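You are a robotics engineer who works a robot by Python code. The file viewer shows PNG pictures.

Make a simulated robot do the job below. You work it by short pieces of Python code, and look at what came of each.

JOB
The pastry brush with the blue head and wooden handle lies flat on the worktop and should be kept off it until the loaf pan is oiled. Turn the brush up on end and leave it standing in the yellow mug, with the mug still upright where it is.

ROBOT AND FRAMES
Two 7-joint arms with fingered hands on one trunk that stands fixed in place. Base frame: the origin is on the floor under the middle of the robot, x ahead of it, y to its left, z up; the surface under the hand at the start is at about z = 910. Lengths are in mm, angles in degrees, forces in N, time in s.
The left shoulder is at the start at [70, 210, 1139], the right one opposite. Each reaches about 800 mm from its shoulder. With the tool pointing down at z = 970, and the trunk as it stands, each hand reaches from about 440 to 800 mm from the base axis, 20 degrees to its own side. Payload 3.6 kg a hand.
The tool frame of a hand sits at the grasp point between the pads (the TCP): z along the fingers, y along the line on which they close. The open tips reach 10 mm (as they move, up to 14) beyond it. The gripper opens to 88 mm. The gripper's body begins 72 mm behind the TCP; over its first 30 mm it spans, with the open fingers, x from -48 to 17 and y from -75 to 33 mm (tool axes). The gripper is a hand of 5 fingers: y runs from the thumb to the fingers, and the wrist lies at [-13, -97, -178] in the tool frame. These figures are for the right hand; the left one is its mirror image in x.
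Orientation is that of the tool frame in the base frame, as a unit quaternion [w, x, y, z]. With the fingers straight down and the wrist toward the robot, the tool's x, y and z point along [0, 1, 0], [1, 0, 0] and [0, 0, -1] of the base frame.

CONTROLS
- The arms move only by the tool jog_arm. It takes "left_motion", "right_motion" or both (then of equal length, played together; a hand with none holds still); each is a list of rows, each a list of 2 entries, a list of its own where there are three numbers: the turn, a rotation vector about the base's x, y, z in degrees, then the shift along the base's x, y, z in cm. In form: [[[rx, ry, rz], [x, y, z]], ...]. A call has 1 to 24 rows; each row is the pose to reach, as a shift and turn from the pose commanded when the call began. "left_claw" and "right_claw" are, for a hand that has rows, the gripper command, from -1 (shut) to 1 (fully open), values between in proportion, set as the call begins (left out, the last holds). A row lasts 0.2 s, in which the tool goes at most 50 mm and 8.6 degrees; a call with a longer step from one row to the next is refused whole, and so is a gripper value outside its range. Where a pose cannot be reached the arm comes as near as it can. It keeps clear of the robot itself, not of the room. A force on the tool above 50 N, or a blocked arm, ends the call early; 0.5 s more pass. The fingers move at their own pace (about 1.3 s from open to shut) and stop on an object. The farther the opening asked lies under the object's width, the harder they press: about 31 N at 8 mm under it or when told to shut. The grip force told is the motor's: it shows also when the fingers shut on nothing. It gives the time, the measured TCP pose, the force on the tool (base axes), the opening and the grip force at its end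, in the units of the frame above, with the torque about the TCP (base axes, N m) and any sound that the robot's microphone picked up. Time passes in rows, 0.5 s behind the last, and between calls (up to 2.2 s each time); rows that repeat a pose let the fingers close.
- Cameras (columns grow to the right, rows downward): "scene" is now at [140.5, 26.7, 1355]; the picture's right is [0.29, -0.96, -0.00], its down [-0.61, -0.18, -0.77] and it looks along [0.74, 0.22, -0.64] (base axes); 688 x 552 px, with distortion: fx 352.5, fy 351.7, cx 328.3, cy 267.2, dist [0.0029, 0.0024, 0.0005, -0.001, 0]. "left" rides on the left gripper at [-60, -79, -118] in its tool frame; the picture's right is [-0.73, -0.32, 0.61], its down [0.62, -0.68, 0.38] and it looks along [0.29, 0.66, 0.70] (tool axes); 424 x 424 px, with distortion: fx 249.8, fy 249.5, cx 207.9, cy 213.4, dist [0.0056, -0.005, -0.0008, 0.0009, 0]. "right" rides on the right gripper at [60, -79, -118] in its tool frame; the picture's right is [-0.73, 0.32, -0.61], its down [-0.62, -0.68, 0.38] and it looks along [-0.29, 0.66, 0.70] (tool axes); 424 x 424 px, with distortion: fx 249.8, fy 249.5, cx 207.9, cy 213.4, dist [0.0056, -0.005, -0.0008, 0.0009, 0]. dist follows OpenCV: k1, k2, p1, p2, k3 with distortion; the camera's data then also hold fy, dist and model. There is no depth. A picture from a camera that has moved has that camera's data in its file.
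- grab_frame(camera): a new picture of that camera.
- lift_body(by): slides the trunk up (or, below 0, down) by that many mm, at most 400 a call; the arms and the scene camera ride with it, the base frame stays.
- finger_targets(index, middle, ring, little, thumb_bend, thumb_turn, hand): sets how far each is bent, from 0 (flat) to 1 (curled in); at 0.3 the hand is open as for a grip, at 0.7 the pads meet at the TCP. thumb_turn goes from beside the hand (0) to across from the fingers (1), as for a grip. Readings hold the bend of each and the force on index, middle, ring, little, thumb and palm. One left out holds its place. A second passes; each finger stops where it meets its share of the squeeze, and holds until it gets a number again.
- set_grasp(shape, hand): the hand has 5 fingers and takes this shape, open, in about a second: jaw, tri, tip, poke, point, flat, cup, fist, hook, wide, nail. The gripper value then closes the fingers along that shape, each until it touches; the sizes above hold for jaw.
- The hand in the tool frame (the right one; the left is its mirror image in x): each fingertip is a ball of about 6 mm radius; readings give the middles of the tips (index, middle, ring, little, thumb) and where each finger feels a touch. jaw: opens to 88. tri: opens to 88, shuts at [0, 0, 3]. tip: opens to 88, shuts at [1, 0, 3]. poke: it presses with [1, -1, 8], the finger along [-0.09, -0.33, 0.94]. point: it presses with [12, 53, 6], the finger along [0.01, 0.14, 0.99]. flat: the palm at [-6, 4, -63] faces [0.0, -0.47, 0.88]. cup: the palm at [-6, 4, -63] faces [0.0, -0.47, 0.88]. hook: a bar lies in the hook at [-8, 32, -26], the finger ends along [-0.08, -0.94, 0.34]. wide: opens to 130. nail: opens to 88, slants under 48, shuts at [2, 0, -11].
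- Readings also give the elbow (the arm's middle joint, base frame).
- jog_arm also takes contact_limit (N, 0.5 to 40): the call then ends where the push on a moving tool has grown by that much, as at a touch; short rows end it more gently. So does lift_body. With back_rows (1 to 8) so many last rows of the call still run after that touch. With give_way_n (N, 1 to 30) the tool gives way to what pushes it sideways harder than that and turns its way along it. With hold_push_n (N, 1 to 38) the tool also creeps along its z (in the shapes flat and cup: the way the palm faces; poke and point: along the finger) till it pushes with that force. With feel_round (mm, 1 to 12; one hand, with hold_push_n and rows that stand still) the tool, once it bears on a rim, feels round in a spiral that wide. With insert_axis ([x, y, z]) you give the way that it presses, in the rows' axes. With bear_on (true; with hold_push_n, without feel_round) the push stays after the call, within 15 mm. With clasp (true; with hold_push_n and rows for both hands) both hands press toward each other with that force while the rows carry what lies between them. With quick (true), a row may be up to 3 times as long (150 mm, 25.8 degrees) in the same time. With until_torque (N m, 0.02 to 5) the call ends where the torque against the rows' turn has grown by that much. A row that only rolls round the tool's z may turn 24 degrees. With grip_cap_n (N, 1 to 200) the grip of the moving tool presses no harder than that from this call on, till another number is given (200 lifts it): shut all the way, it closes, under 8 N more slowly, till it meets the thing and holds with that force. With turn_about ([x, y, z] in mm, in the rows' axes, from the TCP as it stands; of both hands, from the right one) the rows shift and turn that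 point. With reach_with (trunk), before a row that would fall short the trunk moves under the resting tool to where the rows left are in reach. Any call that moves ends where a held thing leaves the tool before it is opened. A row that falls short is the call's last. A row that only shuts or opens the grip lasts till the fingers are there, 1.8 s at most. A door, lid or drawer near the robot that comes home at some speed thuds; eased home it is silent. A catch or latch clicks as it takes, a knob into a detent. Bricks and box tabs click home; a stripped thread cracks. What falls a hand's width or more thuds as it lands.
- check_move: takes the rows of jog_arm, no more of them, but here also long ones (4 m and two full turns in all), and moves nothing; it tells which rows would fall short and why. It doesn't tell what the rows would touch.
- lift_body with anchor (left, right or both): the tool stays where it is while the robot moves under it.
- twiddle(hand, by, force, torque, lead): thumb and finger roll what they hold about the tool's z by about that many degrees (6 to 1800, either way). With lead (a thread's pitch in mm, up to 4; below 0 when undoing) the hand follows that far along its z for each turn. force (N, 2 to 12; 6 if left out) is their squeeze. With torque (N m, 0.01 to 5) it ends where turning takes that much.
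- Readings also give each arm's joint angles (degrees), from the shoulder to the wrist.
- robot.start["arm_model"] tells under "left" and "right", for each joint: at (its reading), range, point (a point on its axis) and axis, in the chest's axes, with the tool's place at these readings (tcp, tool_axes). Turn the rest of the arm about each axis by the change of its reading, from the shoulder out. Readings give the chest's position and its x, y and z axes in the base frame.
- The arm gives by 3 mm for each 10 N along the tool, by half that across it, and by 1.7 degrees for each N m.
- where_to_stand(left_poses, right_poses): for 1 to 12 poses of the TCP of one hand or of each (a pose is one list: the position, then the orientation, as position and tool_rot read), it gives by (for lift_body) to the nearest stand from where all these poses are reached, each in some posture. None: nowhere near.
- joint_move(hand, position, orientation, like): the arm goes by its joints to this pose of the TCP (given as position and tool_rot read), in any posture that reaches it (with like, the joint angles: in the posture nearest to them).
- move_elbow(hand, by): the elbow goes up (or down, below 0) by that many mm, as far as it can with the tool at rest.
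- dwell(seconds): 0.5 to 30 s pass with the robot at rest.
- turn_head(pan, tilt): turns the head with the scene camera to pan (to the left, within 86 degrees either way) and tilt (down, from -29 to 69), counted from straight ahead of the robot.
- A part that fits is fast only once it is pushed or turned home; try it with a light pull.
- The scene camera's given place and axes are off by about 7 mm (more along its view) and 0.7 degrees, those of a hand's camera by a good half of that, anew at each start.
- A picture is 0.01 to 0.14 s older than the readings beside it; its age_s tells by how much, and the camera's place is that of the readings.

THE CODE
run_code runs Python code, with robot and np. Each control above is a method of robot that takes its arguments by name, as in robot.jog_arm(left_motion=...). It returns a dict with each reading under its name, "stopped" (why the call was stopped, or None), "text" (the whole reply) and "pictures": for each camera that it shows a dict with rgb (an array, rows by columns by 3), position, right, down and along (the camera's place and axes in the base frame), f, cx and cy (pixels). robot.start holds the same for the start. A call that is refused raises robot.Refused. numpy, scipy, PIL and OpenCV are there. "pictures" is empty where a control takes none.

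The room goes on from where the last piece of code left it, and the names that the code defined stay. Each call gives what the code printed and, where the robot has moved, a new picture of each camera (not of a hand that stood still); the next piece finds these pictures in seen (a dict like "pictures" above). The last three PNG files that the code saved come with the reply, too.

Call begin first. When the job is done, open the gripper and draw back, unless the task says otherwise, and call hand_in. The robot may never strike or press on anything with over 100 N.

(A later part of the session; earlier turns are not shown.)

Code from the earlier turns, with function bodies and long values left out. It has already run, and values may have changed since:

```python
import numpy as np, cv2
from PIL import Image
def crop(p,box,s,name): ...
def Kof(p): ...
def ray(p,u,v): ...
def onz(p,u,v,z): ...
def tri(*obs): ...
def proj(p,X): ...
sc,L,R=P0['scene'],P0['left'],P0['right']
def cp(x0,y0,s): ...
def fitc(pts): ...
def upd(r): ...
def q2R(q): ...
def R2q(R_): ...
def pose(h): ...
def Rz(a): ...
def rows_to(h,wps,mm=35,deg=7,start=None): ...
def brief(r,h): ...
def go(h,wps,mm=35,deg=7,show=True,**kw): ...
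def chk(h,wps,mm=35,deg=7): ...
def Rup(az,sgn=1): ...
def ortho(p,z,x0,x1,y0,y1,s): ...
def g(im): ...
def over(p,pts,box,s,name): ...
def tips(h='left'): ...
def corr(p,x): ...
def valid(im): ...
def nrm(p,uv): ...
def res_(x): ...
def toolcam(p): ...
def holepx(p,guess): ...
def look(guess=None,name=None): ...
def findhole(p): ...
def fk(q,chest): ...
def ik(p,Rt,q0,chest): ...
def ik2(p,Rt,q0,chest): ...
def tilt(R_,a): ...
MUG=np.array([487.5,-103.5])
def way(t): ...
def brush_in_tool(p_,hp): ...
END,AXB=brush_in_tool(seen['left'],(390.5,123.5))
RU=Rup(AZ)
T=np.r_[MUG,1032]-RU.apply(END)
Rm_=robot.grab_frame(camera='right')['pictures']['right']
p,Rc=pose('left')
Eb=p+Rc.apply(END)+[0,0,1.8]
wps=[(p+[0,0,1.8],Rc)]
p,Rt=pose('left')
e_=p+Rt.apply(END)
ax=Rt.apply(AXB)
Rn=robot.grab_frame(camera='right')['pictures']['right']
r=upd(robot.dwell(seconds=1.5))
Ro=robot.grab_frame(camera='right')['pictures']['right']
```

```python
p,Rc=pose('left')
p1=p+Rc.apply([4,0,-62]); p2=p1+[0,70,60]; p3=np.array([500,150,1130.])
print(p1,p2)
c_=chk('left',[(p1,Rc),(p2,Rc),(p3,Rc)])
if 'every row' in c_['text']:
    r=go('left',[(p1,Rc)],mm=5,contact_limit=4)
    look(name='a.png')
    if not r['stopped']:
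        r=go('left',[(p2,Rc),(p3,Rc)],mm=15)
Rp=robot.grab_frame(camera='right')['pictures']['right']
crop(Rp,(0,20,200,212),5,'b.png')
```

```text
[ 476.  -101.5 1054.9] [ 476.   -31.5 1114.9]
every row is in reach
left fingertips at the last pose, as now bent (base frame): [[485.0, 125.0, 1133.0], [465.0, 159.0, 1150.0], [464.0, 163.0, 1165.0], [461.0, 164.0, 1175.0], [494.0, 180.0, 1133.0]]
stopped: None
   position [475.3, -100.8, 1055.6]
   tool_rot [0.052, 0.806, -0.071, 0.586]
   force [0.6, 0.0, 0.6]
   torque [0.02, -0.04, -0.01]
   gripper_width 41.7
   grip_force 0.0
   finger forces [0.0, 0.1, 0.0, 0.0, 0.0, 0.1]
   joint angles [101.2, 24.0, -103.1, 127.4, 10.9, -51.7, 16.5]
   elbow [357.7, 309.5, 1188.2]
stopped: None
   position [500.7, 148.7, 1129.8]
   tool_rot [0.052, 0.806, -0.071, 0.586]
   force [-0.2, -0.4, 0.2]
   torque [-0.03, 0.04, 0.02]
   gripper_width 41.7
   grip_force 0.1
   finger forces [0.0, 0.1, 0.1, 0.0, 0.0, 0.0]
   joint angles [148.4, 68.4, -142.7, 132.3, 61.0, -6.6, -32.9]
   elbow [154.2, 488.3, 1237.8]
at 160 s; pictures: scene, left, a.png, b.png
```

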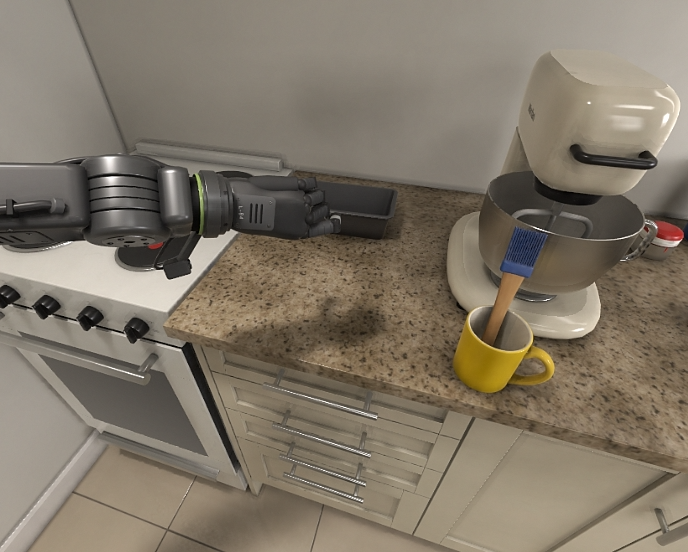

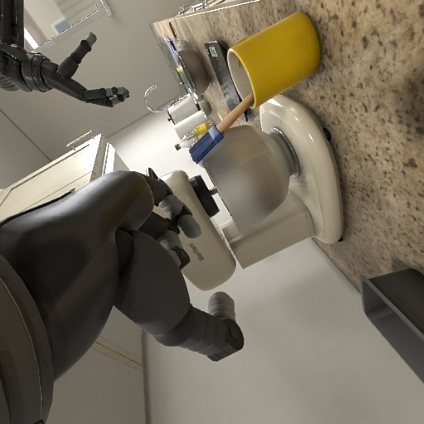

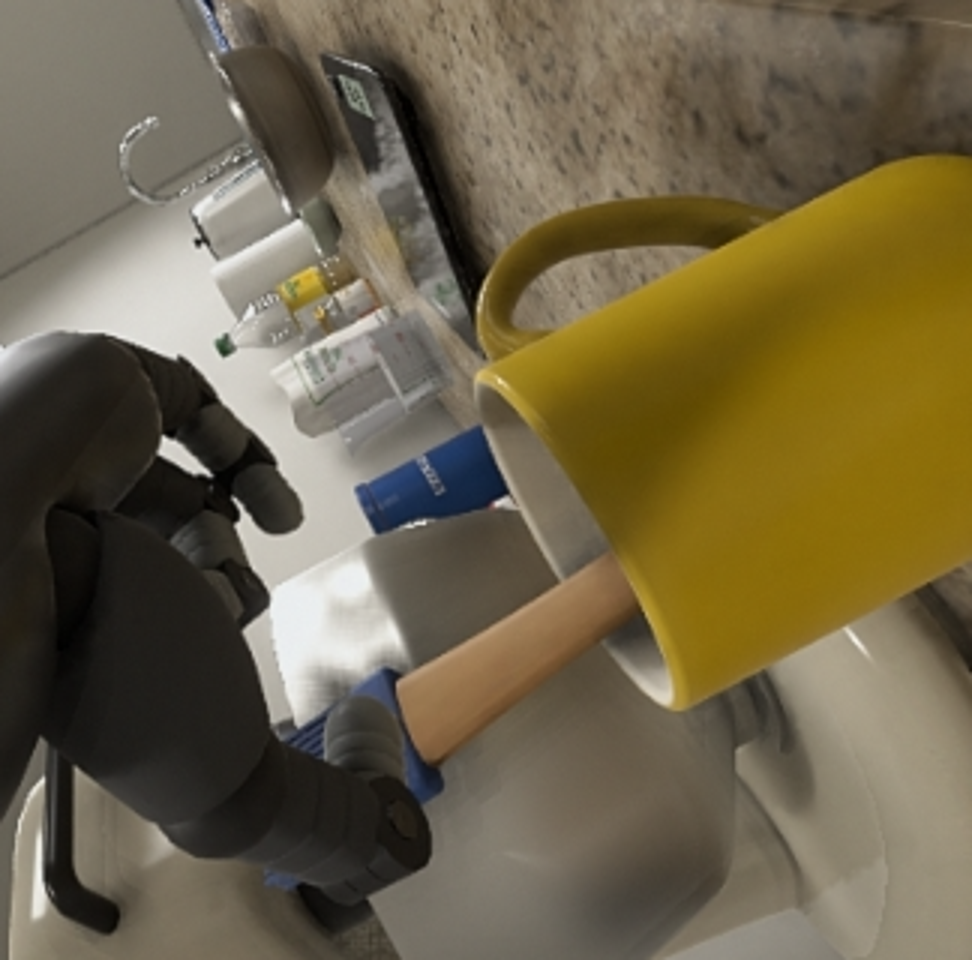

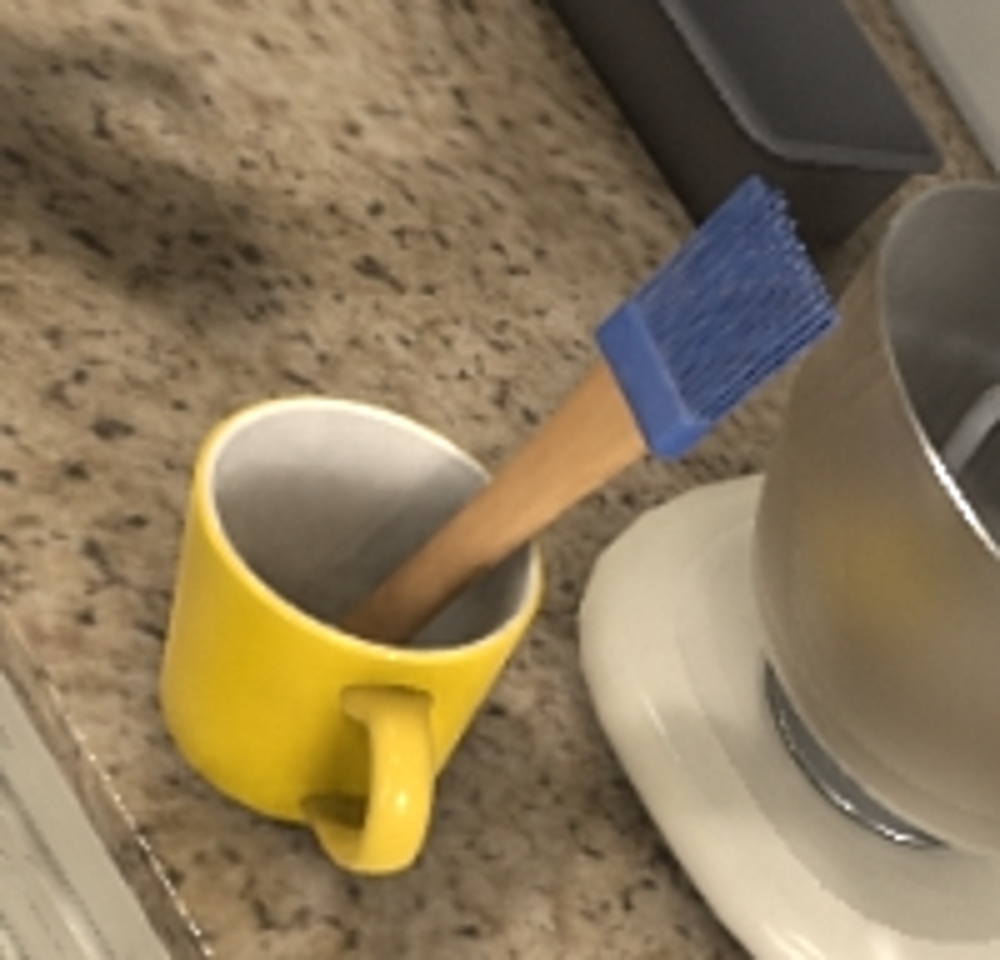

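```python
r=upd(robot.jog_arm(left_motion=[[[0,0,0],[0,0,0]]]*5,left_claw=1))
Ra=robot.grab_frame(camera='right')['pictures']['right']
r=upd(robot.dwell(seconds=15)); print(r['left_gripper_width'],r['right_gripper_width'])
Rb=robot.grab_frame(camera='right')['pictures']['right']
Sb=robot.grab_frame(camera='scene')['pictures']['scene']
def cen(p,lo,hi,box):
    hsv=cv2.cvtColor(np.asarray(p['rgb']).astype(np.uint8),cv2.COLOR_RGB2HSV)
    m=cv2.inRange(hsv,lo,hi)[box[1]:box[3],box[0]:box[2]]; ys,xs=np.nonzero(m); return round(xs.mean()+box[0],2),round(ys.mean()+box[1],2),len(xs)
for q in (Ro,Rp,Ra,Rb): print('head',cen(q,(100,80,50),(130,255,255),(100,40,190,130)))
for q in (sc,Sb):
    c_=cen(q,(20,190,90),(32,255,255),(440,295,570,405)); print('mug',c_,onz(q,c_[0],c_[1],955))
crop(Sb,(420,190,620,410),4,'a.png')
Image.fromarray(((np.asarray(sc['rgb'],float)+np.asarray(Sb['rgb'],float))/2).astype(np.uint8)).save('b.png')
```

```text
81.1 87.7
head (np.float64(142.26), np.float64(83.29), 1233)
head (np.float64(142.58), np.float64(84.23), 1227)
head (np.float64(142.51), np.float64(84.13), 1229)
head (np.float64(142.58), np.float64(84.17), 1228)
mug (np.float64(488.78), np.float64(365.22), 2784) [465.7 -98.2 955. ]
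mug (np.float64(488.32), np.float64(365.01), 2786) [465.8 -98.2 955. ]
at 179 s; pictures: scene, left, a.png, b.png
```

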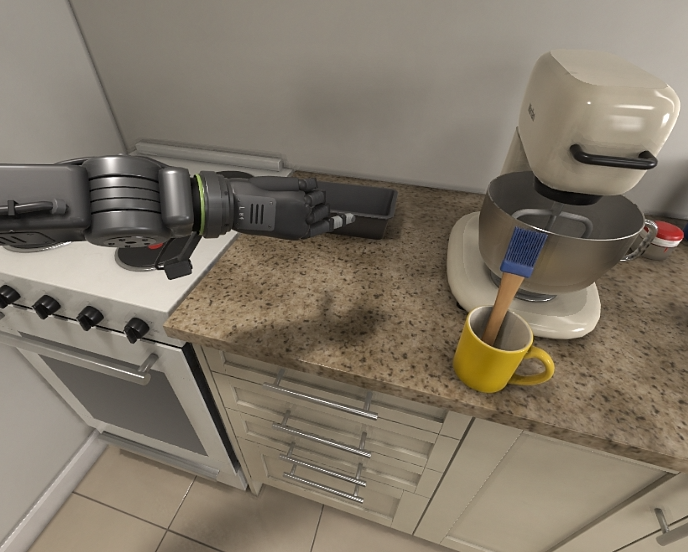

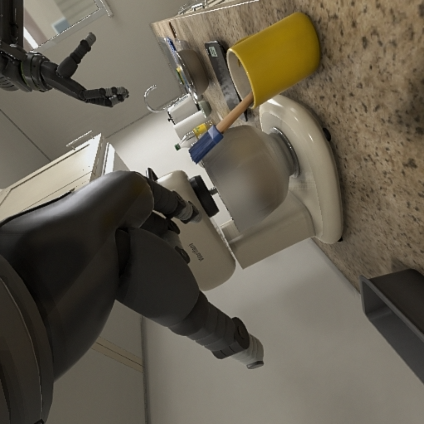

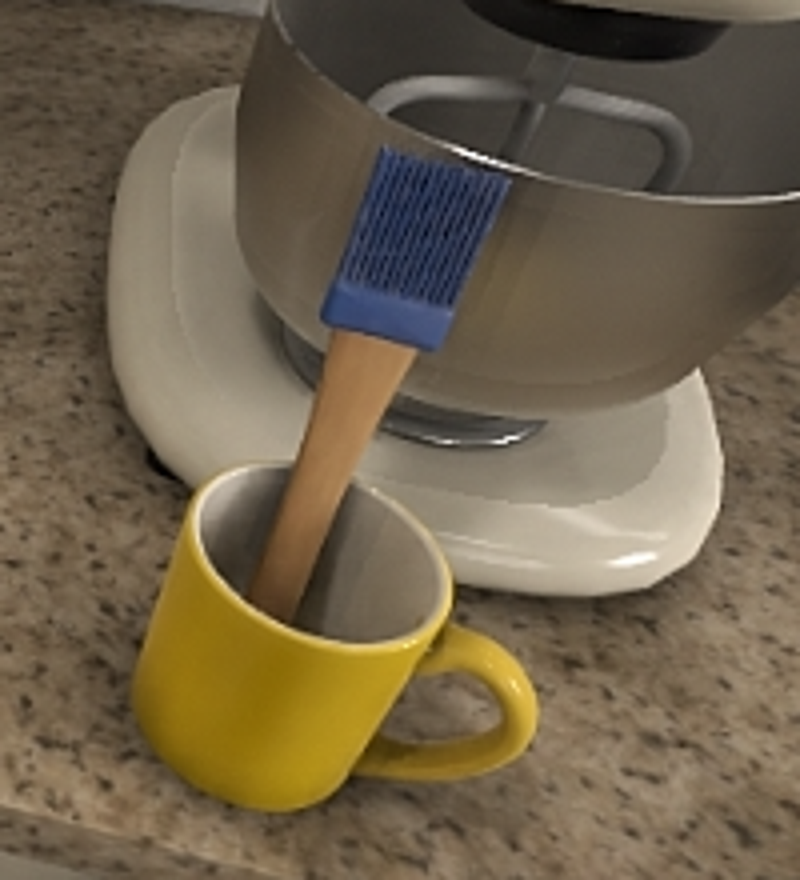

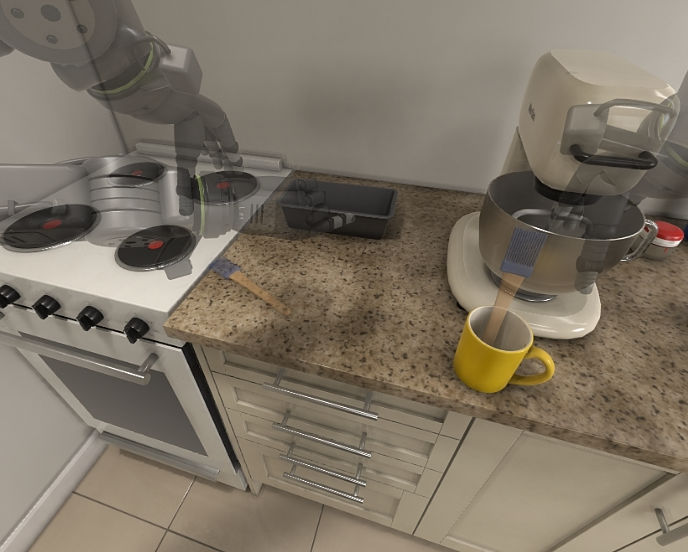

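Request:
hand_in()

```text
Handed in.
```

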